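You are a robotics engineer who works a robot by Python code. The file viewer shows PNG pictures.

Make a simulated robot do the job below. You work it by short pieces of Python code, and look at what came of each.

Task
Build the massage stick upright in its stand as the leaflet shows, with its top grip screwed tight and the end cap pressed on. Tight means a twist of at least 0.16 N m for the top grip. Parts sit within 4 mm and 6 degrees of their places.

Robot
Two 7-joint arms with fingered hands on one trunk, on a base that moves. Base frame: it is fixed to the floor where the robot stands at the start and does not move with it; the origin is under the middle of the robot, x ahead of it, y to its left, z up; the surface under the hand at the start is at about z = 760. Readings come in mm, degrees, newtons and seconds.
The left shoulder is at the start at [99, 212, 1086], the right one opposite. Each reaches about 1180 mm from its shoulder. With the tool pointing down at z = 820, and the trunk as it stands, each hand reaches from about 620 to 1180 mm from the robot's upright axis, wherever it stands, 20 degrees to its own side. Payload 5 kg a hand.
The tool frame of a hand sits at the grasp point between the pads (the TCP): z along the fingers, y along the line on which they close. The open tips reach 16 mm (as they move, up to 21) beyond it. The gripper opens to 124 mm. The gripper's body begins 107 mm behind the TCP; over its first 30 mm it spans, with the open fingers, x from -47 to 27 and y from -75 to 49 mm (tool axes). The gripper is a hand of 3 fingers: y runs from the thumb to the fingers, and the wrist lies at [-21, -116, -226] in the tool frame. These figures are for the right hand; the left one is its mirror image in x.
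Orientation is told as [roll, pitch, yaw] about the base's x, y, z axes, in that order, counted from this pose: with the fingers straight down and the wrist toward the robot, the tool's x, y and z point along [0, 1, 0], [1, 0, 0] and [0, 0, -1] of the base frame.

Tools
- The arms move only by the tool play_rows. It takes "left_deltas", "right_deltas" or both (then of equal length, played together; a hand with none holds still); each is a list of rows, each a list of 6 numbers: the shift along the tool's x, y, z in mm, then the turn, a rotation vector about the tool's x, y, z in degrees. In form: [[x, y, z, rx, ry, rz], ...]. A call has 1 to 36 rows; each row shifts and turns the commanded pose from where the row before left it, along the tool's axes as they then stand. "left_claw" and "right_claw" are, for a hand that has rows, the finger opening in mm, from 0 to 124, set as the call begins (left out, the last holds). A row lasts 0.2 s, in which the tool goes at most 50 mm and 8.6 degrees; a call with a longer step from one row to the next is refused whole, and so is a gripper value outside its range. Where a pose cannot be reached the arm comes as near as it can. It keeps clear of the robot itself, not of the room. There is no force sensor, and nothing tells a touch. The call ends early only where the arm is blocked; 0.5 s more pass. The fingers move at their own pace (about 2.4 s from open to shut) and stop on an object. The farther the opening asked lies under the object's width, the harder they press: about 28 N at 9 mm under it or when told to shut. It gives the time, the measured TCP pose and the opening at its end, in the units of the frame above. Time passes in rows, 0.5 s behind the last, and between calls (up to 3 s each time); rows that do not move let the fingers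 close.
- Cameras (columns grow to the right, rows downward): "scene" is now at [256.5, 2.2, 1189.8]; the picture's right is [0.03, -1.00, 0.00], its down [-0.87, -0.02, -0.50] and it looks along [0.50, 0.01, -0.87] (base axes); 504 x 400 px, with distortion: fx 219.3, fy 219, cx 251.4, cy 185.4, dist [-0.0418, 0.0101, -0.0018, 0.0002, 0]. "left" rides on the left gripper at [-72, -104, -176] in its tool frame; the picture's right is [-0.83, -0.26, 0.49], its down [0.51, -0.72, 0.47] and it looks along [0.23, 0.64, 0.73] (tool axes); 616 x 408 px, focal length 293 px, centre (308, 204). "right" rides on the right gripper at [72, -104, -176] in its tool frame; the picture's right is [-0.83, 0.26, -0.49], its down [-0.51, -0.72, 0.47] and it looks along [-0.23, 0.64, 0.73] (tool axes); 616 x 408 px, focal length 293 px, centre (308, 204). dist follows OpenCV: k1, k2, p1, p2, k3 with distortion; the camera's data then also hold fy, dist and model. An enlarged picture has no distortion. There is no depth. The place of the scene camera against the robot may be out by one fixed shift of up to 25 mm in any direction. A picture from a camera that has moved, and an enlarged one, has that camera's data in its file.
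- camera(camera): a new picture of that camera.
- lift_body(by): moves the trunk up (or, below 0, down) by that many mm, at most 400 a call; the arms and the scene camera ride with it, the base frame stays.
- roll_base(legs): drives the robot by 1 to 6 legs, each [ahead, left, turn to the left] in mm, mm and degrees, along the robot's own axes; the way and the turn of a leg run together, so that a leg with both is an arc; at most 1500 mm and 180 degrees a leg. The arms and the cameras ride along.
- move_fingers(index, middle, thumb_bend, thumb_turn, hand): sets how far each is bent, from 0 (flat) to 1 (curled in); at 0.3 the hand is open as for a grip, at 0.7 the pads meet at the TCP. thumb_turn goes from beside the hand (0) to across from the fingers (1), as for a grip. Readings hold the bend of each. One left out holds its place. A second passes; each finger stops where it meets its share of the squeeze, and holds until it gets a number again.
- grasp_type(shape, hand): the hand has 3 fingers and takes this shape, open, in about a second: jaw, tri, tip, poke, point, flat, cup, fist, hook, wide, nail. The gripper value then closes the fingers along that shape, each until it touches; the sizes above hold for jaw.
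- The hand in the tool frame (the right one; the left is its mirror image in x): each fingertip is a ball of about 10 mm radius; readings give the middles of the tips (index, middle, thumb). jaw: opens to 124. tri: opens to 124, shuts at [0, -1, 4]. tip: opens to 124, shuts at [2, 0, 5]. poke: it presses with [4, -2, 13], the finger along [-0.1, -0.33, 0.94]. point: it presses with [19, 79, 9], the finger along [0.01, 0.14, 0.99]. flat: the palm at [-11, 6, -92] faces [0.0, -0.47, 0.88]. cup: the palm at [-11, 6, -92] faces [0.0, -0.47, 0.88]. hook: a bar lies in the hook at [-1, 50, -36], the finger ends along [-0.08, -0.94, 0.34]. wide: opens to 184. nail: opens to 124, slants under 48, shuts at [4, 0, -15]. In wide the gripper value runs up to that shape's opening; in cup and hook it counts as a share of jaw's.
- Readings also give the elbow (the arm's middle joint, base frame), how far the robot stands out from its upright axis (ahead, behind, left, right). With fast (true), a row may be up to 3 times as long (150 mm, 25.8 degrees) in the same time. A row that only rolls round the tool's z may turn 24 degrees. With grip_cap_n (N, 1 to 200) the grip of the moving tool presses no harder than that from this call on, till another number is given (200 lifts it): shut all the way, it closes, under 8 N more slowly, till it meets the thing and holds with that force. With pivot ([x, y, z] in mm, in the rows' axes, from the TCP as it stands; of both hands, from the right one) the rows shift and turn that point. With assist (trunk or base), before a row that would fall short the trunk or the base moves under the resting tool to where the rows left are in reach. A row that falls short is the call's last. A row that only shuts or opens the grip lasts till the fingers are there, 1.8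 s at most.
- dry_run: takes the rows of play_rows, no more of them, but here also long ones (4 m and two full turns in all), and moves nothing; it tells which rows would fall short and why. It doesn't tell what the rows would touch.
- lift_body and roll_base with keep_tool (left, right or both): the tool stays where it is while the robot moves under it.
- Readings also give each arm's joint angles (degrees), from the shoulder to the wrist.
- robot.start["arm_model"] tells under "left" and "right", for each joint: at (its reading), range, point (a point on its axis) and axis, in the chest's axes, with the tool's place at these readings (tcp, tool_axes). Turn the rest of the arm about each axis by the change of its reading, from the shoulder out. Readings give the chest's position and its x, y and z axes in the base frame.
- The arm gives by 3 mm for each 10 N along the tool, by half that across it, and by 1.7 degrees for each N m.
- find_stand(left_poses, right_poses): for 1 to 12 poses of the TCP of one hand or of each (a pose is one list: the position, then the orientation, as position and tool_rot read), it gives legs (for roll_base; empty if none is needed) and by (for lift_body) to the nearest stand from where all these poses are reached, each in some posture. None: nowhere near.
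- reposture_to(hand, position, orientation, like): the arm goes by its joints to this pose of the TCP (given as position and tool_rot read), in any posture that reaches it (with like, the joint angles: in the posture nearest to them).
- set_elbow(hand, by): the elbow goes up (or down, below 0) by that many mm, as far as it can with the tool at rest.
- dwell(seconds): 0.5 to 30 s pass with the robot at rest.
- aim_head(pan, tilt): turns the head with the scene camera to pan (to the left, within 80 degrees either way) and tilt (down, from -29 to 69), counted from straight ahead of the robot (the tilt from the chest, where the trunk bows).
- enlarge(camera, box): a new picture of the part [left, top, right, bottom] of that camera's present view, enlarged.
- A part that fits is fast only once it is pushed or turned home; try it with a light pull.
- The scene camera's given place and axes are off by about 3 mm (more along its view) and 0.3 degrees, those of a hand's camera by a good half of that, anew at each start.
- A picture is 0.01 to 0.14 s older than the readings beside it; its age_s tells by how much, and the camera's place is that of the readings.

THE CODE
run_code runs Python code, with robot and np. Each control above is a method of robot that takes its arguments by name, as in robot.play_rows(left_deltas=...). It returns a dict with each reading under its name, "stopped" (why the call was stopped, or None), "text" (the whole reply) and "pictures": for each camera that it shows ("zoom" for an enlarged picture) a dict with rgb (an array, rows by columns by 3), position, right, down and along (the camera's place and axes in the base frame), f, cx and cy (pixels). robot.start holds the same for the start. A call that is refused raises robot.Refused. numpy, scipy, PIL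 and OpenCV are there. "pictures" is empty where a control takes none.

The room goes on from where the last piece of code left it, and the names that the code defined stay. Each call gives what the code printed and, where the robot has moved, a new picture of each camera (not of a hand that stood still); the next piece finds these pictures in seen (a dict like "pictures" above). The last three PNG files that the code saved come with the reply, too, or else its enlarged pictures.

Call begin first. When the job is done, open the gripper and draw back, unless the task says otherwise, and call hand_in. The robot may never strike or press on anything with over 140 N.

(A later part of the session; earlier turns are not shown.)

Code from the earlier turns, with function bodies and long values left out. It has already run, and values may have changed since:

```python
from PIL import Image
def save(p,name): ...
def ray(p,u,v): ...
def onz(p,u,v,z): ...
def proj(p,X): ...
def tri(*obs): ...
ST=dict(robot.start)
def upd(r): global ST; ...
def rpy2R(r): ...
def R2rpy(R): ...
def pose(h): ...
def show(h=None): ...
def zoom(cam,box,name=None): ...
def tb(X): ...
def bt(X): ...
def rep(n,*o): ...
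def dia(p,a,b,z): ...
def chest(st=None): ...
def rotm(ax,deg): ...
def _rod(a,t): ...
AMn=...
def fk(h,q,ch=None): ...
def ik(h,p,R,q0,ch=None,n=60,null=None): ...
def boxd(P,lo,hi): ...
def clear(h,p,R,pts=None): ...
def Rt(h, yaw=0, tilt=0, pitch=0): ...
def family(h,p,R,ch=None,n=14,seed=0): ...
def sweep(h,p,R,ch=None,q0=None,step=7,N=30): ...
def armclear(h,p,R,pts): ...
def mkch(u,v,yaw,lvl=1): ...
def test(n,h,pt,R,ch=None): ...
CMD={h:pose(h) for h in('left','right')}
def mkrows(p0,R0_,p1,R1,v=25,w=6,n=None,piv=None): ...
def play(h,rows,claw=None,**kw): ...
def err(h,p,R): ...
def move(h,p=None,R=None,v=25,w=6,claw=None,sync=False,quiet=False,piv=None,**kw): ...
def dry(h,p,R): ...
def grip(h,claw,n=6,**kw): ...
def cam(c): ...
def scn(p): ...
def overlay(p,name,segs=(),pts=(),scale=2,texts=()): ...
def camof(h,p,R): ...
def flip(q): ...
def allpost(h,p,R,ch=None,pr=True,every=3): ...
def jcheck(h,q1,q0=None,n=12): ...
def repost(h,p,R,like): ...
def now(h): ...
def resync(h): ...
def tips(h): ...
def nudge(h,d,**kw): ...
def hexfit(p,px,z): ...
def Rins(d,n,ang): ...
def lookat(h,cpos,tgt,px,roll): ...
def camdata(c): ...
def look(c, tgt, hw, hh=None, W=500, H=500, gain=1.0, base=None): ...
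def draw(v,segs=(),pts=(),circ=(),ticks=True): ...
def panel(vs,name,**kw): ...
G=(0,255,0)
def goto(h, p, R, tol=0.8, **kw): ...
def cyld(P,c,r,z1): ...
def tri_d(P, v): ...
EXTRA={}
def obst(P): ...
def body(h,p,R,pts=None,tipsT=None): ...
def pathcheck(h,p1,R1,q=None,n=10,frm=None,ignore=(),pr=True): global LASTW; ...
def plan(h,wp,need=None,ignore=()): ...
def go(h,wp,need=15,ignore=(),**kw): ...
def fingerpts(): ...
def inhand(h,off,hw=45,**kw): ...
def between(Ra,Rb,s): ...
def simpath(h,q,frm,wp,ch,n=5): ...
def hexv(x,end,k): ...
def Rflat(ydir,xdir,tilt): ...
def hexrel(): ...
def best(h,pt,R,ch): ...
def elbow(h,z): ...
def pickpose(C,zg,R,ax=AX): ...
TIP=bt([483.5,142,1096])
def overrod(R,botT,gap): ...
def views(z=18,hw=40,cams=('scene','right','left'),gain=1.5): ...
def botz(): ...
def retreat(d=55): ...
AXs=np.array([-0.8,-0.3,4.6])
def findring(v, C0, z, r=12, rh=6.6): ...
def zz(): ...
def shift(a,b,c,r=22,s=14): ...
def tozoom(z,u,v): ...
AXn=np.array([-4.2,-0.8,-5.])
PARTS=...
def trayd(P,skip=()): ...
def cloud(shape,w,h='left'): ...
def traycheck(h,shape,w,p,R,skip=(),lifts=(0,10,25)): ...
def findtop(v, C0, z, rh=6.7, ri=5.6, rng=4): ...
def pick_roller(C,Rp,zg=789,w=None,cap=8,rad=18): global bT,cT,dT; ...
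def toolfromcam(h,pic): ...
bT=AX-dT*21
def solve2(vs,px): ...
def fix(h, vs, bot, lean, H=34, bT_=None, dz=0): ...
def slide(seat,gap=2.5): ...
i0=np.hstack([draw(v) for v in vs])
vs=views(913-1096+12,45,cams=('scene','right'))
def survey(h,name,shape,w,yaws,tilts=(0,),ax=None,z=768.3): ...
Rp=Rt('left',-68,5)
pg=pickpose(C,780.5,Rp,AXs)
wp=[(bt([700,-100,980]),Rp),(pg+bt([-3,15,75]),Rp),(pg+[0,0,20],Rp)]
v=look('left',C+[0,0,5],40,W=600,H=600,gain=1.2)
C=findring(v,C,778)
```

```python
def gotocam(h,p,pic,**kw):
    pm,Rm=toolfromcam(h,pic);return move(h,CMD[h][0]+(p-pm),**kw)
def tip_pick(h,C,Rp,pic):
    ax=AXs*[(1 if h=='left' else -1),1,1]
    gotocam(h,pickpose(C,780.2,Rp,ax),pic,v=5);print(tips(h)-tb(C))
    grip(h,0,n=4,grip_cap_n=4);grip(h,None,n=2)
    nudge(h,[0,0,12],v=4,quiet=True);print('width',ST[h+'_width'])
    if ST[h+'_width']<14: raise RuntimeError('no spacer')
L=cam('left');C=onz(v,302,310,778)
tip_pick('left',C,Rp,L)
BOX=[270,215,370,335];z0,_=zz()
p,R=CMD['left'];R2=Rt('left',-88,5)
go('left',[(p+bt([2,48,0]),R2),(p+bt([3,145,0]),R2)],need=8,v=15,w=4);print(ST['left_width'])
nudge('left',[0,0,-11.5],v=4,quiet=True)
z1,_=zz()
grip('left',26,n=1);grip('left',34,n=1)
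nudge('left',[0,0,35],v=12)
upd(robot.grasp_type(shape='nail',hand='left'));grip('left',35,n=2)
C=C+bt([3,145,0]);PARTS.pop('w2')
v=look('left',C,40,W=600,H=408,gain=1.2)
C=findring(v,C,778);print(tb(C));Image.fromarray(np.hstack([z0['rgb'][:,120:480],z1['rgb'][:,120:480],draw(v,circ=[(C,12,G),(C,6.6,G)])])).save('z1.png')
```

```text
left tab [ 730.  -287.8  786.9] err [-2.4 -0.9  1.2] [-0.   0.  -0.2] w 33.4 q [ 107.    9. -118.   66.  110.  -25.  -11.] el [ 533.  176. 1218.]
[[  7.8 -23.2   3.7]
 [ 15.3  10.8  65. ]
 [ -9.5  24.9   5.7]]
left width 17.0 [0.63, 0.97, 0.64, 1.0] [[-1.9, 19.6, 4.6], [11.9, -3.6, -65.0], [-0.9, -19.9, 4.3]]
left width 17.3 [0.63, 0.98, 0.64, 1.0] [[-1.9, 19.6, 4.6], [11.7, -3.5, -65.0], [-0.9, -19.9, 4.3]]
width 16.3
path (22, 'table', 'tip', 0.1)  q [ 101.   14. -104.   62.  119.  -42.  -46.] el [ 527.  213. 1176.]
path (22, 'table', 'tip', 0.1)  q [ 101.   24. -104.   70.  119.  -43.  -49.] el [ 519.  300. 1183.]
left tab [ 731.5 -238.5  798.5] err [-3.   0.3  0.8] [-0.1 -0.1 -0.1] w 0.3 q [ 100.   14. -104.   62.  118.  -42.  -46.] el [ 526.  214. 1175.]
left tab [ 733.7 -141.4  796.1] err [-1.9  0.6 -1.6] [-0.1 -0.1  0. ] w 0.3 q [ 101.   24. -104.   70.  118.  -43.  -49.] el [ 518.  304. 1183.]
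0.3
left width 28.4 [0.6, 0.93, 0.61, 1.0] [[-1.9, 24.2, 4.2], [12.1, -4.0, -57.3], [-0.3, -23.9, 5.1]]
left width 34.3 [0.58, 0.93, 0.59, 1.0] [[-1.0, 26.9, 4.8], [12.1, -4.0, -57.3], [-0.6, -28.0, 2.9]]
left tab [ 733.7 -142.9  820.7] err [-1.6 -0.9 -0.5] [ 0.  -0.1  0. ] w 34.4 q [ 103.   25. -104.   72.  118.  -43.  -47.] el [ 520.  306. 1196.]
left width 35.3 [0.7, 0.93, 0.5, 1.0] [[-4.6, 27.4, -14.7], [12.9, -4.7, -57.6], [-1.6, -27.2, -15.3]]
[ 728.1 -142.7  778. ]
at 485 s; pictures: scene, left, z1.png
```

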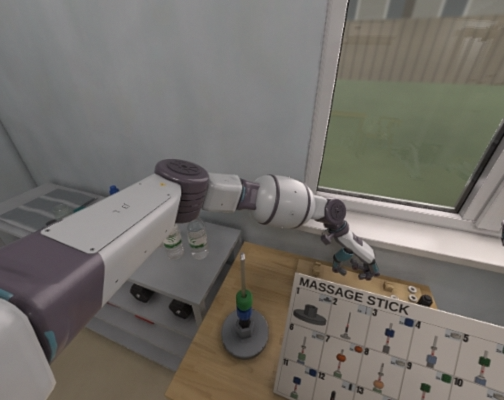

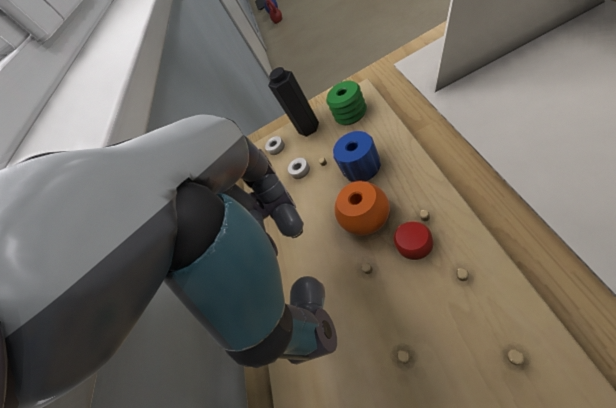

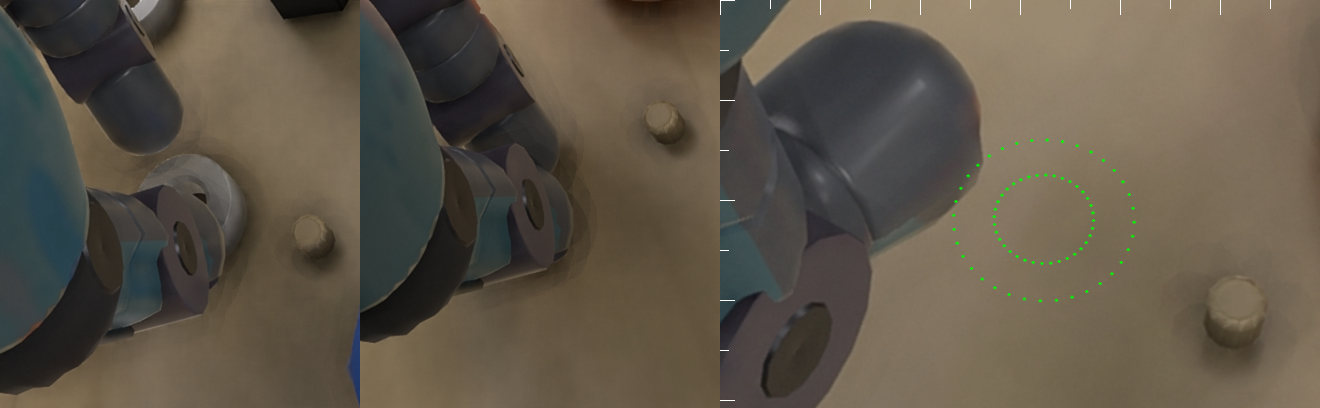

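```python
upd(robot.grasp_type(shape='tip',hand='left'));grip('left',33,n=1)
elbow('left',1300)
Rp=Rt('left',-70,5);C=bt([728,-287,778]);pg=pickpose(C,780.5,Rp,AXs)
go('left',[(pg+bt([0,40,50]),Rp),(pg+[0,0,20],Rp)],need=15,v=25);now('left')
v=look('left',C+[0,0,5],40,W=600,H=600,gain=1.2);C=findring(v,C,778);print(tb(C));panel([v],'z1.png',circ=[(C,12,G),(C,6.6,G)]);L=cam('left')
```

```text
left width 35.2 [0.59, 0.93, 0.58, 1.0] [[-0.9, 26.1, 4.9], [12.9, -4.7, -57.6], [-0.1, -29.0, 2.8]]
elbow [ 540.7  250.1 1300.8] [ 118.   17. -133.   72.  158.  -32.  -68.]
path (32, 'sill', 'knuckle', 0.3)  q [ 123.    5. -141.   74.  163.  -15.  -46.] el [ 533.  153. 1343.]
path (29, 'table', 'tip', 1.0)  q [ 119.    1. -141.   67.  163.  -16.  -45.] el [ 530.  116. 1309.]
left tab [ 727.3 -246.4  832. ] err [-2.   0.1 -3. ] [ 0.4  0.5 -0.4] w 34.0 q [ 119.    8. -134.   73.  142.  -18.  -31.] el [ 535.  175. 1319.]
left tab [ 725.3 -283.   803.5] err [-4.4  3.3 -1.5] [ 0.1  0.5 -0.3] w 34.0 q [ 114.    6. -130.   67.  133.  -20.  -24.] el [ 535.  152. 1271.]
clear [(28, 'table', 'tip'), (35, 'sill', 'knuckle'), (72, 'leaf', 'cam')] elz 1270.6
[ 731.3 -288.8  778. ]
at 493 s; pictures: scene, left, z1.png
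```

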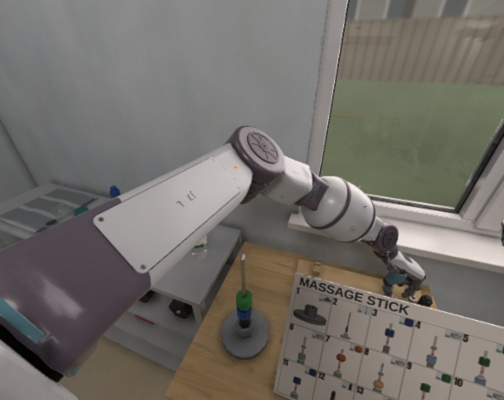

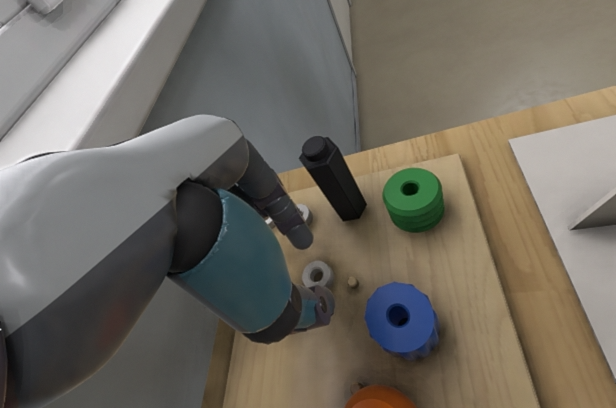

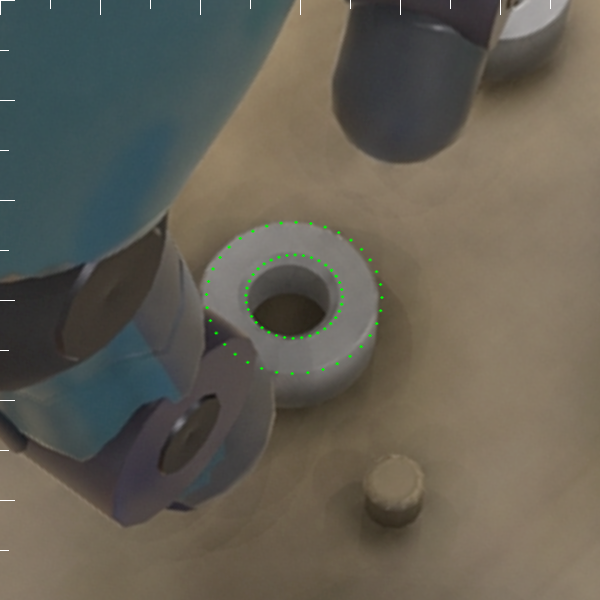

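```python
def tip_down(h,C,Rp,pic,z=780.3):
    ax=AXs*[(1 if h=='left' else -1),1,1]
    gotocam(h,pickpose(C,z+8,Rp,ax),pic,v=6,quiet=True)
    pic=cam(h);gotocam(h,pickpose(C,z,Rp,ax),pic,v=4);print(tips(h)-tb(C))
    grip(h,0,n=4,grip_cap_n=3);grip(h,None,n=1)
def drag(h,wp,need=5):
    plan(h,wp,need)
    for p,R in wp:
        move(h,p,R,v=9,w=3,quiet=True);print('width',ST[h+'_width'],tb(pose(h)[0]))
        if ST[h+'_width']<13: raise RuntimeError('no spacer')
C=onz(v,290,300,778)
tip_down('left',C,Rp,L);z0,_=zz()
p,R=CMD['left'];R2=Rt('left',-88,5);Rm=pose('left')[1];R2=R2@Rm.T@R
drag('left',[(p+bt([0,20,0.5]),R),(p+bt([0,50,0.5]),R2),(p+bt([0,145,0.5]),R2)])
z1,_=zz()
grip('left',26,n=1);grip('left',34,n=1)
nudge('left',[0,0,35],v=12)
upd(robot.grasp_type(shape='nail',hand='left'));grip('left',35,n=2)
C=C+bt([0,145,0])
v=look('left',C,40,W=600,H=408,gain=1.2)
C=findring(v,C,778);print(tb(C));Image.fromarray(np.hstack([z0['rgb'][:,120:480],z1['rgb'][:,120:480],draw(v,circ=[(C,12,G),(C,6.6,G)])])).save('z1.png')
```

```text
left tab [ 731.2 -289.4  786.6] err [-3.6 -1.6  1.2] [-0.1  0.3 -0.1] w 34.4 q [ 109.    7. -123.   64.  122.  -23.  -21.] el [ 534.  159. 1233.]
[[  6.  -27.3   3.6]
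 [ 15.9   8.6  63.4]
 [ -9.2  24.7   5.3]]
left width 16.9 [0.63, 0.96, 0.63, 1.0] [[-1.5, 18.2, 6.1], [13.4, -4.2, -63.1], [-0.8, -21.6, 2.9]]
left width 16.9 [0.63, 0.96, 0.63, 1.0] [[-1.5, 18.2, 6.1], [13.4, -4.2, -63.1], [-0.8, -21.6, 2.9]]
path (8, 'table', 'tip', 0.1)  q [ 109.    9. -123.   66.  122.  -23.  -21.] el [ 535.  178. 1236.]
path (9, 'table', 'tip', 0.1)  q [ 103.   12. -110.   61.  126.  -39.  -50.] el [ 528.  204. 1189.]
path (9, 'table', 'tip', 0.1)  q [ 103.   23. -110.   69.  126.  -39.  -52.] el [ 522.  289. 1198.]
width 16.8 [ 731.6 -269.2  786. ]
width 16.8 [ 733.8 -239.8  786.1]
width 18.2 [ 733.4 -144.2  786.7]
left width 24.6 [0.62, 0.97, 0.61, 1.0] [[-2.2, 21.4, 5.2], [13.4, -4.0, -64.2], [0.8, -24.3, 2.5]]
left width 39.8 [0.56, 0.94, 0.59, 1.0] [[-1.2, 31.8, 4.8], [12.8, -4.3, -58.4], [0.2, -25.8, 2.7]]
left tab [ 734.2 -141.8  819.4] err [-1.   1.5 -1.5] [-0.   0.2 -0.1] w 36.4 q [ 105.   24. -108.   72.  122.  -41.  -48.] el [ 525.  303. 1211.]
left width 34.7 [0.71, 0.94, 0.5, 1.0] [[-4.2, 26.3, -15.0], [13.8, -4.7, -57.8], [-2.9, -27.8, -16.5]]
[ 732.3 -146.6  778. ]
at 509 s; pictures: scene, left, z1.png
```

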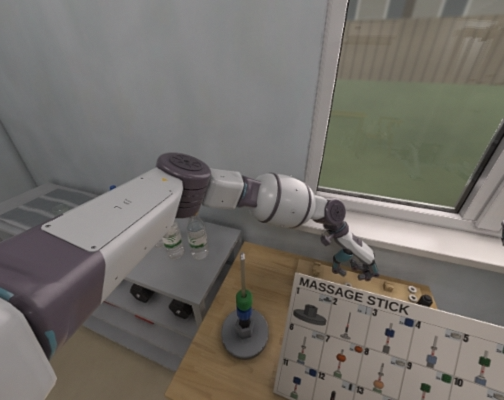

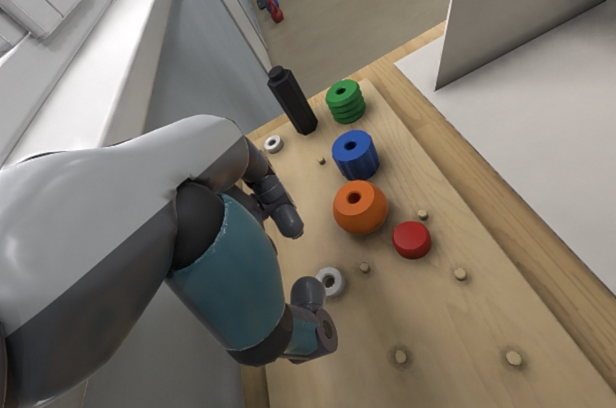

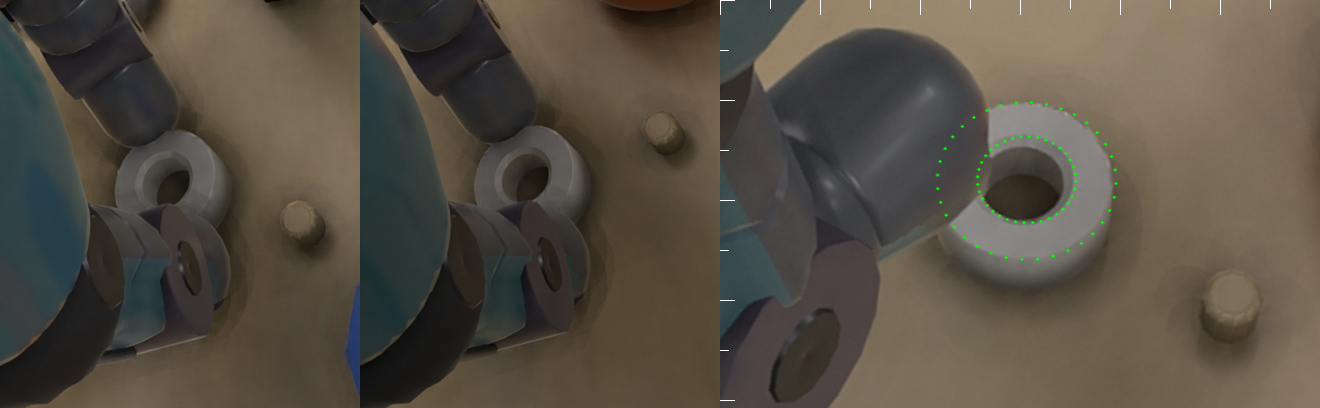

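```python
def nail_pick(C,Rp,h='left'):
    global BOX
    pg=pickpose(C,768.3,Rp,AXn)
    gotocam(h,pg+[0,0,22],cam(h),R=Rp,v=12,quiet=True)
    v=look(h,C,40,W=600,H=600,gain=1.2);L=cam(h);C=findring(v,C,778);x,y=proj(v,C);C=onz(v,x-3,y+3,778);print(tb(C))
    gotocam(h,pickpose(C,767.6,Rp,AXn),L,v=6);print(tips(h)-tb(C));now(h)
    BOX=[255,195,355,315]
    z0,g0=zz()
    grip(h,0,n=4,grip_cap_n=5);grip(h,None,n=2)
    z1,g1=zz()
    nudge(h,[0,0,14],v=5,quiet=True);z2,g2_=zz()
    upd(robot.dwell(seconds=4));z3,g3=zz();print(ST[h+'_width'],ST[h+'_fingertips'])
    Image.fromarray(np.hstack([z['rgb'][:,120:480] for z in(z0,z1,z2,z3)])).save('z1.png')
Rp=Rt('left',-82,0);plan('left',[(pickpose(C,768.3,Rp,AXn),Rp)],need=5)
nail_pick(C,Rp)
```

```text
path (7, 'table', 'tip', 1.0)  q [ 104.   23. -114.   74.  116.  -29.  -40.] el [ 523.  293. 1200.]
[ 732.5 -146.1  778. ]
left tab [ 736.2 -145.4  764.4] err [-2.6 -0.8 -0.1] [-0.1  0.1 -0.2] w 36.0 q [ 103.   23. -113.   73.  116.  -30.  -41.] el [ 523.  295. 1197.]
[[  3.7 -27.8   1.3]
 [ 16.2   6.3  44.2]
 [ -3.   28.1   3.5]]
clear [(8, 'table', 'tip'), (36, 'sill', 'flange'), (67, 'wall', 'wrist')] elz 1196.8
left width 19.5 [0.73, 0.98, 0.5, 1.0] [[-5.1, 18.6, -15.1], [13.3, -3.9, -67.0], [-2.7, -21.3, -16.5]]
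left width 18.8 [0.73, 1.0, 0.5, 1.0] [[-5.1, 18.6, -15.1], [13.7, -3.2, -68.9], [-3.7, -22.2, -17.6]]
17.8 [[-5.1, 18.6, -15.1], [13.7, -3.2, -68.9], [-2.8, -21.0, -16.3]]
at 519 s; pictures: scene, left, z1.png
```

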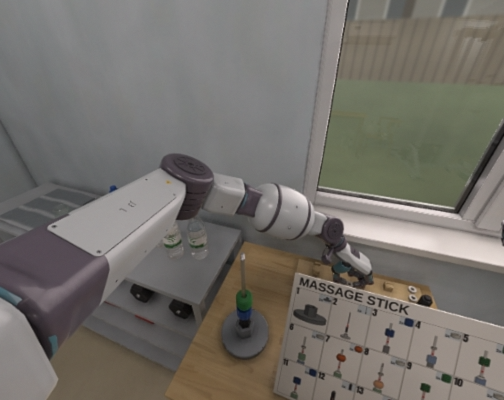

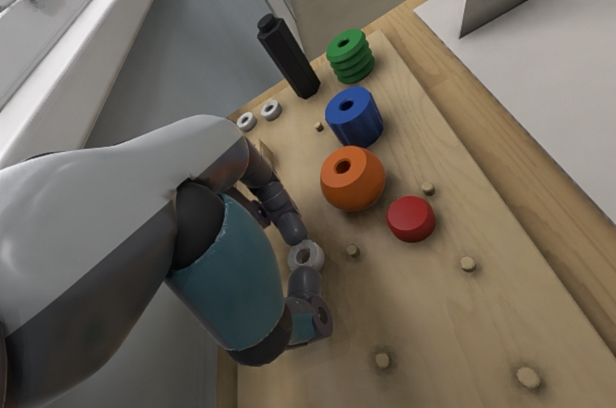

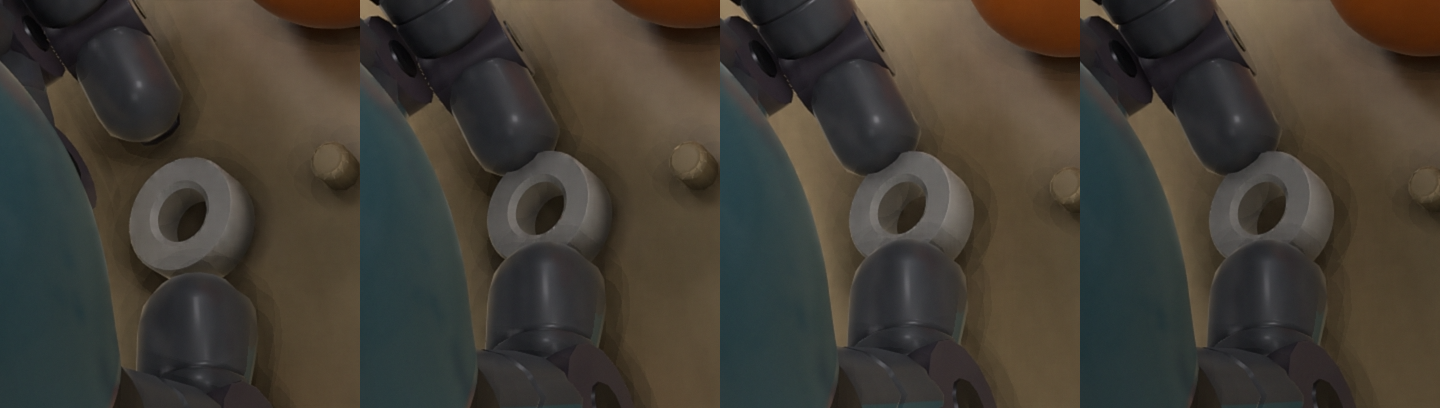

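```python
def spacer_over():
    global bT,vs
    bT=AXn.copy();Rr_=Rt('left',-75,0)
    wp=[(bt([715,-120,860]),Rr_),(bt([670,20,940]),Rr_),(bt([610,130,1115]),Rr_),(overrod(Rr_,bT,15),Rr_)]
    go('left',wp,need=10,ignore=[('rod','tip')],v=28,quiet=True);now('left')
    vs=views(12,30);panel(vs,'z1.png',segs=[(TIP-[0,0,50],TIP+[0,0,80],G)])
spacer_over()
```

```text
path (31, 'table', 'tip', 0.1)  q [ 118.   28. -122.   89.  108.  -24.  -18.] el [ 519.  336. 1302.]
path (48, 'leaf', 'cam', 0.2)  q [ 127.   47. -124.  105.  109.  -29.  -23.] el [ 447.  478. 1351.]
path (56, 'rod', 'cam', 0.1)  q [ 144.   65. -121.  116.  116.  -49.  -26.] el [ 324.  590. 1388.]
path (115, 'leaf', 'tip', 0.7)  q [ 150.   77. -123.  134.  107.  -50.  -15.] el [ 250.  639. 1353.]
clear [(17, 'rod', 'tip'), (120, 'leaf', 'fing'), (163, 'stack', 'tip')] elz 1345.0
at 526 s; pictures: scene, left, z1.png
```

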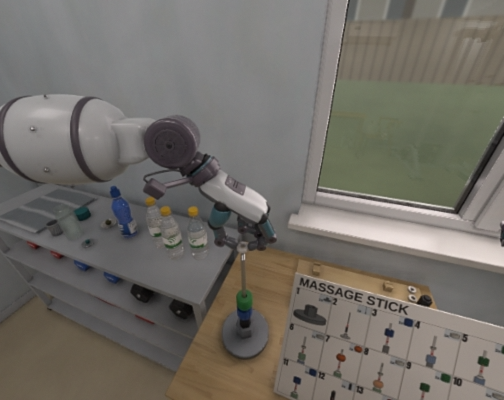

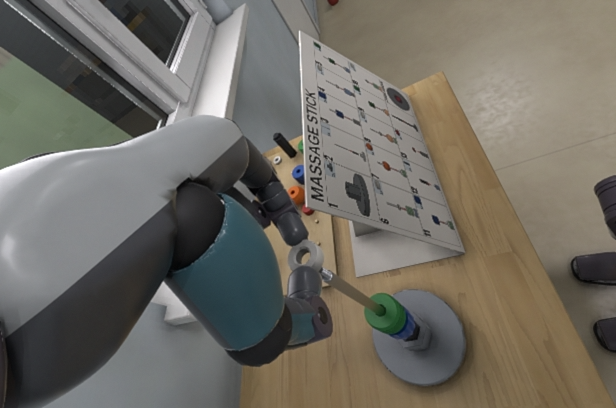

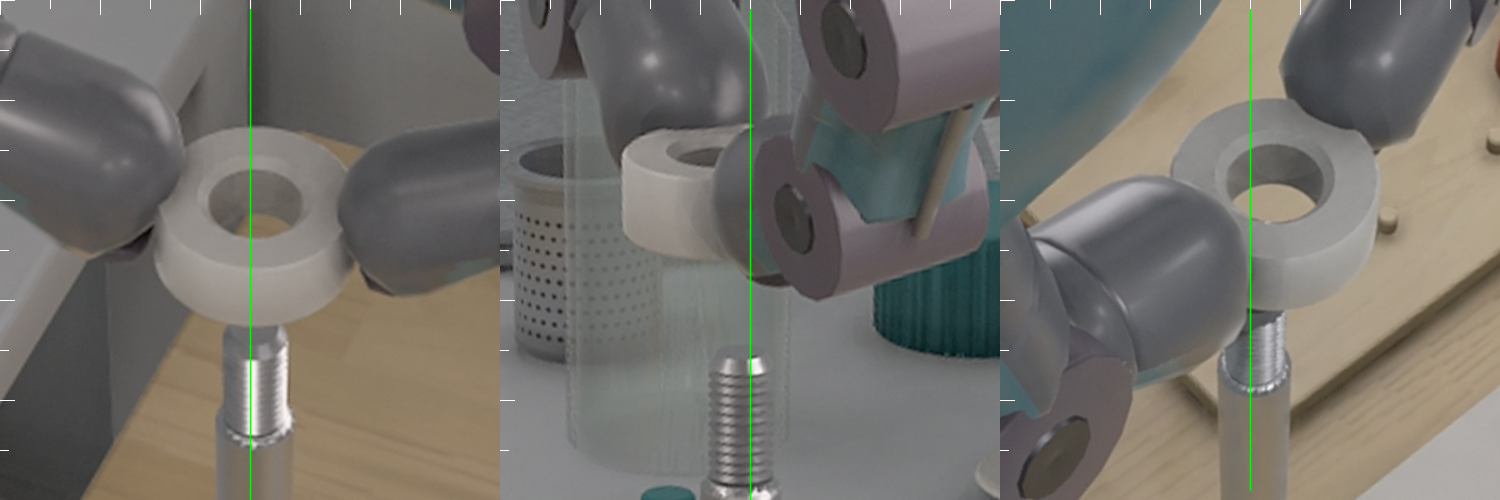

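```python
def spacer_on(px):
    d=solve2(vs[:2],px);print(tb(-d))
    move('left',CMD['left'][0]-d-[0,0,10],v=8,quiet=True)
    nudge('left',[0,0,-38],v=4);print(ST['left_width'])
    v_=views(-20,35,cams=('scene','right'));return np.hstack([draw(v) for v in v_])
def spacer_slide(seat):
    piv=np.array([-4.2,-0.8,-13.]);p,R=CMD['left'];c=p+R@piv
    for yaw,t in((-66,33),(-62,27)):
        Rn=Rt('left',yaw,t);plan('left',[(c-Rn@piv,Rn)],need=10,ignore=['rod','stack']);move('left',c-Rn@piv,Rn,w=3.5,piv=piv,quiet=True)
    dz=c[2]-(seat+14)
    go('left',[(CMD['left'][0]-[0,0,dz],Rn)],need=10,ignore=['rod','stack'],v=8);print(ST['left_width'])
    v_=views(seat-1096+8,35,cams=('scene','right'));return np.hstack([draw(v) for v in v_])
i0=spacer_on([-1,-18]);Image.fromarray(i0).save('z1.png')
if ST['left_width']>14:
    i1=spacer_slide(947);Image.fromarray(i1).save('z2.png')
```

```text
[2.3 0.8 0. ]
left tab [ 489.   144.4 1056.9] err [-1.3  1.1 -1.1] [0.1 0.3 0. ] w 17.8 q [ 140.   77. -121.  134.  101.  -47.  -15.] el [ 257.  640. 1337.]
17.8
path (78, 'leaf', 'fing', 0.8)  q [ 133.   75. -120.  121.  134.  -52.  -22.] el [ 278.  630. 1326.]
path (78, 'leaf', 'fing', 0.1)  q [ 135.   77. -121.  125.  125.  -48.  -14.] el [ 261.  638. 1326.]
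path (49, 'leaf', 'fing', 0.6)  q [ 125.   74. -125.  122.  122.  -38.  -22.] el [ 287.  626. 1304.]
left tab [482.6 142.  945.9] err [-1.8  0.7 -1.6] [ 0.   0.3 -0.3] w 17.8 q [ 122.   74. -121.  122.  121.  -39.  -21.] el [ 285.  628. 1296.]
17.8
at 536 s; pictures: scene, left, z1.png, z2.png
```

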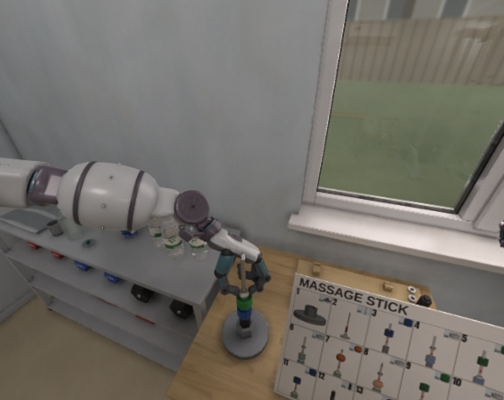

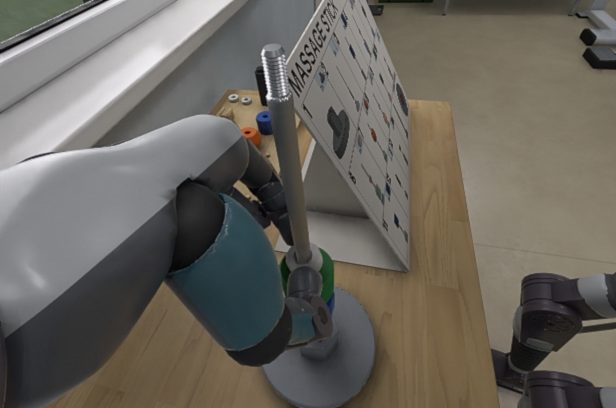

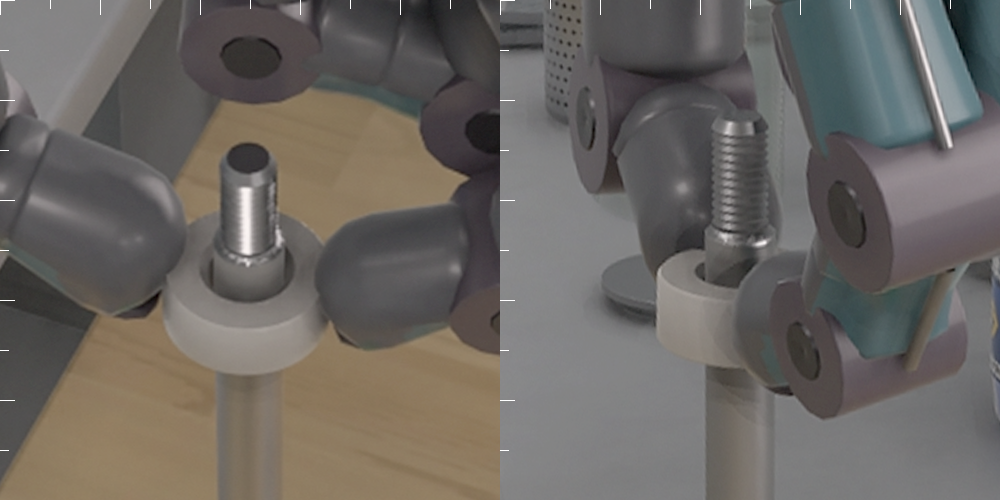

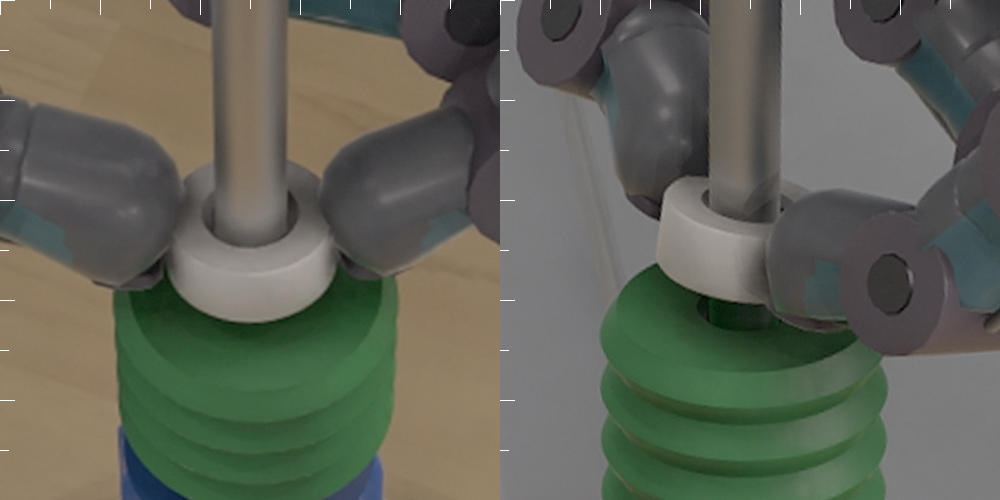

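```python
nudge('left',[0,0,-3],quiet=True)
grip('left',30,n=1);grip('left',44,n=1)
retreat(55)
vs=views(-145,45,cams=('scene','right'));panel(vs,'z2.png')
EXTRA['stack']=((483,142),22,957)
TIPS=False
C=bt(PARTS['or'][0])
for tilt in(20,26):
  for yaw in range(-100,20,10):
    R=Rt('left',yaw,tilt);p=pickpose(C,787,R);t=traycheck('left','tri',58,p,R,['or']);t=[a for a in t if a[1]!='tray'][:2]
    print(yaw,tilt,t,[c for c in clear('left',p,R) if c[1]!='table'][:1])
TIPS=True
```

```text
left width 29.7 [0.71, 0.94, 0.5, 1.0] [[-4.1, 25.3, -15.5], [12.6, -4.4, -57.6], [-2.7, -26.6, -15.5]]
left width 43.4 [0.66, 0.93, 0.47, 1.0] [[-3.0, 32.0, -14.2], [13.0, -3.6, -57.0], [-3.3, -32.7, -15.8]]
-100 20 [(0.0, 'b2'), (2.0, 'peg')] [(8, 'wall', 'wrist')]
-90 20 [(0.0, 'b2'), (1.6, 'cap')] [(17, 'sill', 'wrist')]
-80 20 [(0.0, 'b2'), (0.0, 'cap')] [(26, 'sill', 'wrist')]
-70 20 [(0.0, 'b2'), (0.0, 'cap')] [(42, 'sill', 'wrist')]
-60 20 [(0.0, 'cap'), (1.7, 'peg')] [(56, 'sill', 'knuckle')]
-50 20 [(0.0, 'cap'), (5.3, 'peg')] [(48, 'leaf', 'cam')]
-40 20 [(0.0, 'cap'), (4.9, 'peg')] [(36, 'leaf', 'cam')]
-30 20 [(0.0, 'cap'), (1.7, 'peg')] [(27, 'leaf', 'cam')]
-20 20 [(2.6, 'peg'), (5.1, 'cap')] [(21, 'leaf', 'cam')]
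-10 20 [(4.9, 'peg'), (12.4, 'cap')] [(10, 'leaf', 'wrist')]
0 20 [(10.3, 'peg'), (19.4, 'cap')] [(-4, 'leaf', 'wrist')]
10 20 [(15.7, 'peg'), (24.1, 'b2')] [(-14, 'leaf', 'wrist')]
-100 26 [(0.0, 'b2'), (1.9, 'peg')] [(-12, 'wall', 'wrist')]
-90 26 [(0.0, 'b2'), (1.8, 'cap')] [(0, 'sill', 'flange')]
-80 26 [(0.0, 'b2'), (0.0, 'cap')] [(5, 'sill', 'wrist')]
-70 26 [(0.0, 'b2'), (0.0, 'cap')] [(18, 'sill', 'wrist')]
-60 26 [(0.0, 'cap'), (1.0, 'peg')] [(41, 'sill', 'wrist')]
-50 26 [(0.0, 'cap'), (4.5, 'peg')] [(52, 'sill', 'knuckle')]
-40 26 [(0.0, 'cap'), (4.8, 'peg')] [(48, 'leaf', 'cam')]
-30 26 [(0.0, 'cap'), (1.9, 'peg')] [(36, 'leaf', 'cam')]
-20 26 [(2.7, 'peg'), (5.5, 'cap')] [(27, 'leaf', 'cam')]
-10 26 [(5.2, 'peg'), (12.5, 'cap')] [(18, 'leaf', 'wrist')]
0 26 [(9.9, 'peg'), (18.5, 'cap')] [(1, 'leaf', 'wrist')]
10 26 [(15.6, 'peg'), (24.0, 'b2')] [(-13, 'leaf', 'wrist')]
at 540 s; pictures: scene, left, z2.png
```

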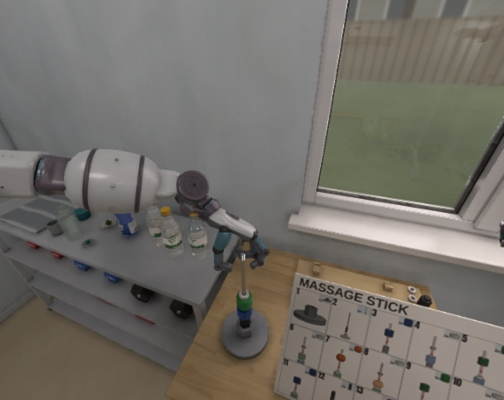

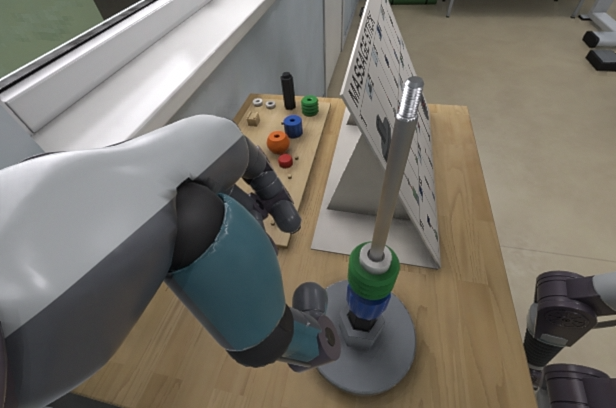

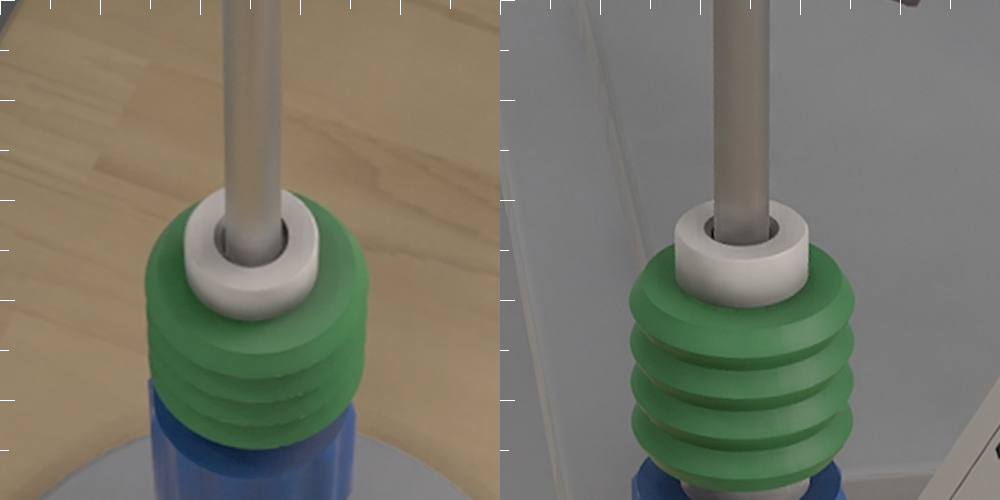

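```python
TIPS=False
for yaw,tilt,pit in[(-18,28,0),(-12,28,0),(-18,28,6),(-12,28,6),(-5,28,8),(-24,28,6),(-12,32,8)]:
    R=Rt('left',yaw,tilt,pit);p=pickpose(C,788,R);t=traycheck('left','tri',57,p,R,['or'])
    print(yaw,tilt,pit,t,best('left',tb(p),R,None))
TIPS=True
```

```text
-18 28 0 [(3.3, 'tray'), (3.5, 'peg'), (7.0, 'cap')] unreach
-12 28 0 [(3.3, 'tray'), (4.9, 'peg'), (11.2, 'cap')] unreach
-18 28 6 [(0.0, 'tray'), (6.0, 'cap'), (6.2, 'peg')] unreach
-12 28 6 [(0.0, 'tray'), (7.9, 'peg'), (9.9, 'cap')] unreach
-5 28 8 [(0.0, 'tray'), (10.0, 'peg'), (14.4, 'cap')] unreach
-24 28 6 [(0.0, 'tray'), (3.3, 'cap'), (5.7, 'peg')] unreach
-12 32 8 [(0.0, 'tray'), (8.4, 'peg'), (9.4, 'cap')] unreach
at 540 s; pictures: none, as the robot has not moved
```

```python
TIPS=False
def best(h,pt,R,ch=None,seeds=None):
    p=bt(pt);out=[]
    for s in seeds or ([[110,30,-120,90,90,-30,40],[110,40,-110,90,130,-40,-20],[110,20,-120,90,30,-40,110]] if h=='left' else [[110,40,-110,90,-50,40,130],[110,40,-110,90,-90,40,160],[110,40,-110,90,-30,60,90]]):
        f=sweep(h,p,R,ch,q0=s,step=10)
        if f:break
    if not f: return 'unreach'
    c=[(armclear(h,p,R,pts)[0],int(pts[3][2])) for q,pts in f];ok=[z for a,z in c if a>20];i=int(np.argmax([a for a,z in c]))
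    return ([a for a in clear(h,p,R) if a[1]!='table'][0],c[i],f[i][0].round().tolist(),(min(ok),max(ok)) if ok else None)
for yaw,tilt,pit in[(-20,28,0),(-15,28,0),(-20,28,3)]:
    R=Rt('left',yaw,tilt,pit);p=pickpose(C,788,R);t=traycheck('left','tri',57,p,R,['or'])
    print(yaw,tilt,pit,t,best('left',tb(p),R,None))
Cc=bt(PARTS['cap'][0])
for yaw in range(-180,60,10):
    R=Rt('left',yaw,5);p=pickpose(Cc,780.5,R,AXs);t=[a for a in traycheck('left','tip',36,p,R,['cap']) if a[1]!='tray'][:2]
    if t[0][0]>1:print('cap',yaw,t,[c for c in clear('left',p,R) if c[1]!='table'][:1])
TIPS=True
```

```text
-20 28 0 [(3.3, 'tray'), (3.5, 'peg'), (5.6, 'cap')] ((29, 'leaf', 'cam'), (24, 1331), [121.0, 13.0, -146.0, 94.0, -5.0, -20.0, 167.0], (1308, 1331))
-15 28 0 [(3.3, 'tray'), (3.8, 'peg'), (9.2, 'cap')] ((25, 'leaf', 'cam'), (15, 1333), [122.0, 13.0, -145.0, 95.0, 1.0, -25.0, 165.0], None)
-20 28 3 [(1.5, 'tray'), (4.5, 'peg'), (4.8, 'cap')] ((36, 'leaf', 'cam'), (34, 1332), [121.0, 13.0, -145.0, 92.0, -1.0, -15.0, 163.0], (1247, 1332))
cap -10 [(1.5, 'or'), (2.5, 'peg')] [(-23, 'leaf', 'wrist')]
at 540 s; pictures: none, as the robot has not moved
```

```python
a=cam('scene');b=cam('left');c=cam('right')
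im=np.zeros((408,504+616*2,3),'uint8');im[:400,:504]=a['rgb'];im[:,504:1120]=b['rgb'];im[:,1120:]=c['rgb']
Image.fromarray(im).save('z1.png')
```

```text
at 540 s; pictures: z1.png
```

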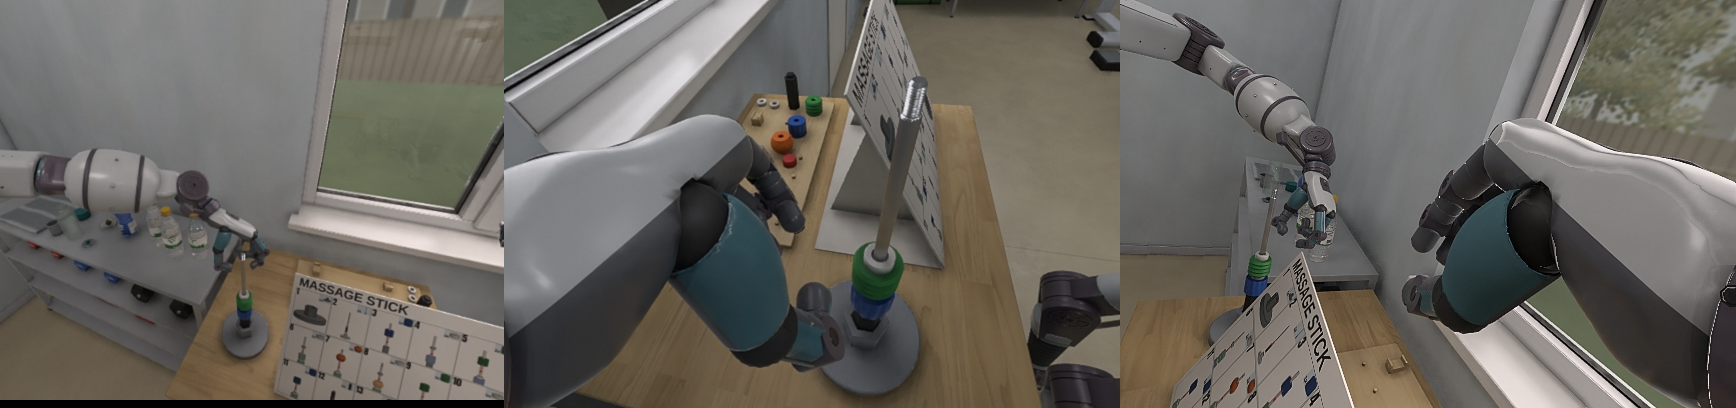

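```python
C=bt(PARTS['or'][0])
for yaw in(-20,-24,-28):
  for tilt in(15,22,28):
    for pitch in (0,4):
        R=Rt('left',yaw,tilt,pitch);p=pickpose(C,787.5,R)
        print(yaw,tilt,pitch,traycheck('left','tri',57,p,R,['or']),[c for c in clear('left',p,R) if c[1]!='table'][:1])
R=Rt('left',-22,25,3);p=pickpose(C,788,R)
res=allpost('left',p,R,every=2)
print(AMn['left']['rg'].T)
```

```text
-20 15 0 [(2.9, 'peg'), (5.0, 'cap'), (5.6, 'tray')] [(16, 'leaf', 'cam')]
-20 15 4 [(3.2, 'tray'), (4.6, 'peg'), (5.7, 'cap')] [(24, 'leaf', 'cam')]
-20 22 0 [(3.3, 'peg'), (4.0, 'tray'), (5.2, 'cap')] [(23, 'leaf', 'cam')]
-20 22 4 [(1.6, 'tray'), (4.5, 'peg'), (4.9, 'cap')] [(31, 'leaf', 'cam')]
-20 28 0 [(2.8, 'tray'), (3.0, 'peg'), (5.6, 'cap')] [(29, 'leaf', 'cam')]
-20 28 4 [(0.5, 'tray'), (4.5, 'cap'), (4.5, 'peg')] [(38, 'leaf', 'cam')]
-24 15 0 [(2.2, 'peg'), (2.4, 'cap'), (5.6, 'tray')] [(17, 'leaf', 'cam')]
-24 15 4 [(3.2, 'tray'), (4.0, 'cap'), (4.2, 'peg')] [(25, 'leaf', 'cam')]
-24 22 0 [(2.4, 'cap'), (2.6, 'peg'), (4.0, 'tray')] [(25, 'leaf', 'cam')]
-24 22 4 [(1.6, 'tray'), (2.9, 'cap'), (4.3, 'peg')] [(34, 'leaf', 'cam')]
-24 28 0 [(2.7, 'peg'), (2.8, 'cap'), (2.8, 'tray')] [(33, 'leaf', 'cam')]
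-24 28 4 [(0.5, 'tray'), (2.1, 'cap'), (4.2, 'peg')] [(42, 'leaf', 'cam')]
-28 15 0 [(1.3, 'cap'), (2.1, 'peg'), (5.6, 'tray')] [(19, 'leaf', 'cam')]
-28 15 4 [(1.2, 'cap'), (3.2, 'peg'), (3.2, 'tray')] [(26, 'leaf', 'cam')]
-28 22 0 [(0.0, 'cap'), (2.3, 'peg'), (4.0, 'tray')] [(28, 'leaf', 'cam')]
-28 22 4 [(1.6, 'tray'), (1.8, 'cap'), (4.4, 'peg')] [(36, 'leaf', 'cam')]
-28 28 0 [(0.0, 'cap'), (2.6, 'peg'), (2.8, 'tray')] [(37, 'leaf', 'cam')]
-28 28 4 [(0.5, 'tray'), (1.5, 'cap'), (4.7, 'peg')] [(47, 'leaf', 'cam')]
family
   [ 122.   12. -145.   92.    6.  -15.  154.] el [ 535.  216. 1339.] (38, 'leaf')
   [ 121.   15. -142.   92.   14.  -15.  144.] el [ 536.  233. 1327.] (36, 'leaf')
   [ 119.   17. -139.   92.   22.  -16.  133.] el [ 535.  249. 1312.] (33, 'leaf')
   [ 116.   19. -135.   92.   29.  -18.  122.] el [ 534.  267. 1295.] (30, 'leaf')
   [ 113.   22. -130.   92.   35.  -20.  112.] el [ 531.  286. 1273.] (26, 'leaf')
   [ 110.   24. -124.   92.   41.  -23.  101.] el [ 526.  305. 1247.] (22, 'leaf')
   [ 105.   27. -117.   92.   44.  -26.   92.] el [ 517.  324. 1215.] (18, 'leaf')
   [  99.   29. -109.   92.   47.  -31.   84.] el [ 505.  340. 1179.] (13, 'leaf')
   [  93.   30. -100.   92.   48.  -35.   76.] el [ 491.  351. 1141.] (9, 'leaf')
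   [ 87.  31. -90.  92.  48. -39.  69.] el [ 473.  357. 1101.] (5, 'leaf')
   [ 80.  30. -81.  92.  47. -44.  63.] el [ 452.  357. 1062.] (0, 'rod')
   [ 73.  29. -72.  92.  45. -49.  57.] el [ 430.  351. 1023.] (-12, 'stack')
   [ 67.  26. -62.  92.  43. -53.  51.] el [405. 339. 985.] (-32, 'stack')
   [ 61.  23. -53.  92.  41. -58.  44.] el [378. 319. 949.] (-49, 'stack')
   [ 56.  19. -44.  92.  37. -62.  38.] el [349. 291. 917.] (-54, 'stack')
   [ 51.  13. -36.  92.  34. -67.  31.] el [321. 257. 890.] (-47, 'stack')
   [ 47.   7. -28.  92.  29. -71.  25.] el [292. 215. 870.] (-44, 'leaf')
   [ 45.   1. -20.  92.  25. -74.  17.] el [266. 169. 858.] (-59, 'leaf')
   [ 42.  -6. -13.  92.  20. -77.  10.] el [243. 119. 854.] (-74, 'leaf')
   [ 41. -13.  -6.  92.  14. -79.   2.] el [223.  67. 860.] (-75, 'leaf')
   [ 41. -20.   2.  92.   9. -81.  -5.] el [209.  17. 874.] (-77, 'leaf')
family
   [ 119.   16. -140.   92. -160.   16.  -44.] el [ 535.  245. 1316.] (34, 'leaf')
   [ 117.   19. -136.   92. -153.   17.  -55.] el [ 534.  262. 1300.] (31, 'leaf')
   [ 114.   21. -131.   92. -146.   19.  -66.] el [ 532.  280. 1279.] (27, 'leaf')
   [ 111.   24. -126.   92. -141.   22.  -76.] el [ 527.  300. 1254.] (24, 'leaf')
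   [ 106.   26. -119.   92. -137.   25.  -85.] el [ 520.  319. 1224.] (19, 'leaf')
   [ 101.   28. -111.   92. -134.   29.  -94.] el [ 509.  336. 1189.] (15, 'leaf')
   [  95.   30. -102.   92. -133.   34. -102.] el [ 495.  348. 1151.] (10, 'leaf')
   [  88.   31.  -93.   92. -132.   38. -109.] el [ 478.  356. 1112.] (6, 'leaf')
   [  82.   30.  -84.   92. -133.   43. -115.] el [ 458.  358. 1072.] (2, 'leaf')
   [  75.   29.  -74.   92. -134.   47. -122.] el [ 436.  354. 1033.] (-8, 'rod')
   [  69.   27.  -65.   92. -136.   52. -128.] el [412. 343. 995.] (-27, 'stack')
   [  63.   24.  -56.   92. -139.   57. -134.] el [385. 325. 959.] (-45, 'stack')
   [  57.   20.  -47.   92. -142.   61. -140.] el [357. 299. 925.] (-53, 'stack')
   [  52.   15.  -38.   92. -145.   65. -147.] el [328. 267. 897.] (-50, 'stack')
   [  48.    9.  -30.   92. -149.   69. -154.] el [300. 227. 875.] (-39, 'leaf')
   [  45.    3.  -22.   92. -154.   73. -161.] el [273. 182. 860.] (-56, 'leaf')
[[ -66.  -23. -147.    2. -164. -115. -172.]
 [ 170.  147.  147.  144.  164.  115.  172.]]
at 540 s; pictures: none, as the robot has not moved
```

```python
Ra=Rt('left',-55,27)
go('left',[(bt([600,160,1010]),Ra)],need=10,ignore=['stack'],v=20)
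upd(robot.grasp_type(shape='tri',hand='left'));grip('left',60,n=3,grip_cap_n=8);resync('left')
Rp=Rt('left',-22,25,2);C=bt(PARTS['or'][0])
wp=[(bt([675,20,940]),Rt('left',-48,27)),(bt([690,-120,870]),Rt('left',-40,26)),(pickpose(C,788+50,Rp),Rp)]
plan('left',wp)
show('left')
```

```text
path (53, 'rod', 'tip', 0.1)  q [ 126.   70. -117.  109.  129.  -45.  -20.] el [ 314.  610. 1317.]
left tab [ 599.4  161.4 1008. ] err [-0.8  1.3 -2. ] [ 0.3  0.3 -0.3] w 43.2 q [ 126.   70. -118.  109.  129.  -45.  -21.] el [ 318.  610. 1318.]
left width 59.8 [0.51, 0.51, 0.51, 1.0] [[-11.8, 40.1, 4.7], [11.5, 40.8, 4.4], [-0.1, -40.8, 3.7]]
path (75, 'sill', 'fing', 1.0)  q [ 119.   50. -120.   99.  127.  -28.   -9.] el [ 434.  501. 1315.]
path (47, 'sill', 'fing', 1.0)  q [ 123.   28. -136.   94.  122.   -6.   14.] el [ 513.  343. 1347.]
path (29, 'leaf', 'cam', 1.0) IKFAIL q [ 125.   15. -146.   94.  163.   12.   -3.] el [ 530.  236. 1368.]
left [567.7, 249.8, 1008.1] [-26.9, 0.3, -46.7] w 59.8 q [125.6, 69.7, -117.7, 108.7, 129.2, -44.7, -20.9] el [219.9, 648.4, 1322.5]
t 544.5 stopped None base [-30.5, 2.0, 0.0] chest [6.7, -0.3, 1298.9] [0.9259, 0.0, -0.3779]
at 544 s; pictures: scene, left
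```

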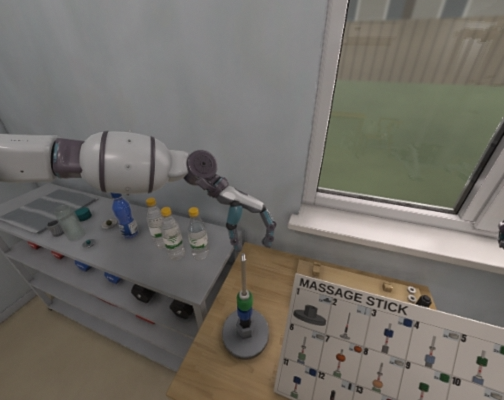

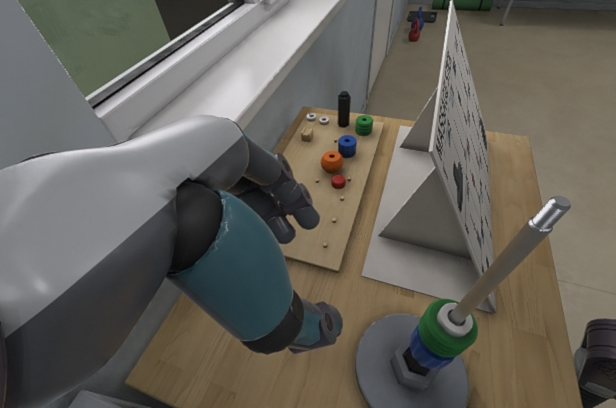

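```python
go('left',wp[:1],need=20,v=25)
elbow('left',1240)
plan('left',wp[1:])
```

```text
path (75, 'sill', 'fing', 1.0)  q [ 119.   50. -120.   99.  127.  -28.   -9.] el [ 434.  501. 1315.]
left tab [675.8  20.  942.9] err [0.8 0.1 2.9] [-0.1  0.3  0.1] w 59.8 q [ 120.   51. -119.  100.  126.  -29.   -8.] el [ 434.  504. 1313.]
elbow [ 419.2  522.4 1244.8] [ 107.   54. -101.  100.  112.  -37.    1.]
path (47, 'sill', 'fing', 1.0)  q [ 108.   37. -111.   95.   88.  -23.   33.] el [ 492.  406. 1241.]
path (23, 'rod', 'fore', 1.0)  q [ 101.   31. -104.   96.   49.  -35.   81.] el [ 503.  357. 1189.]
at 548 s; pictures: scene, left
```

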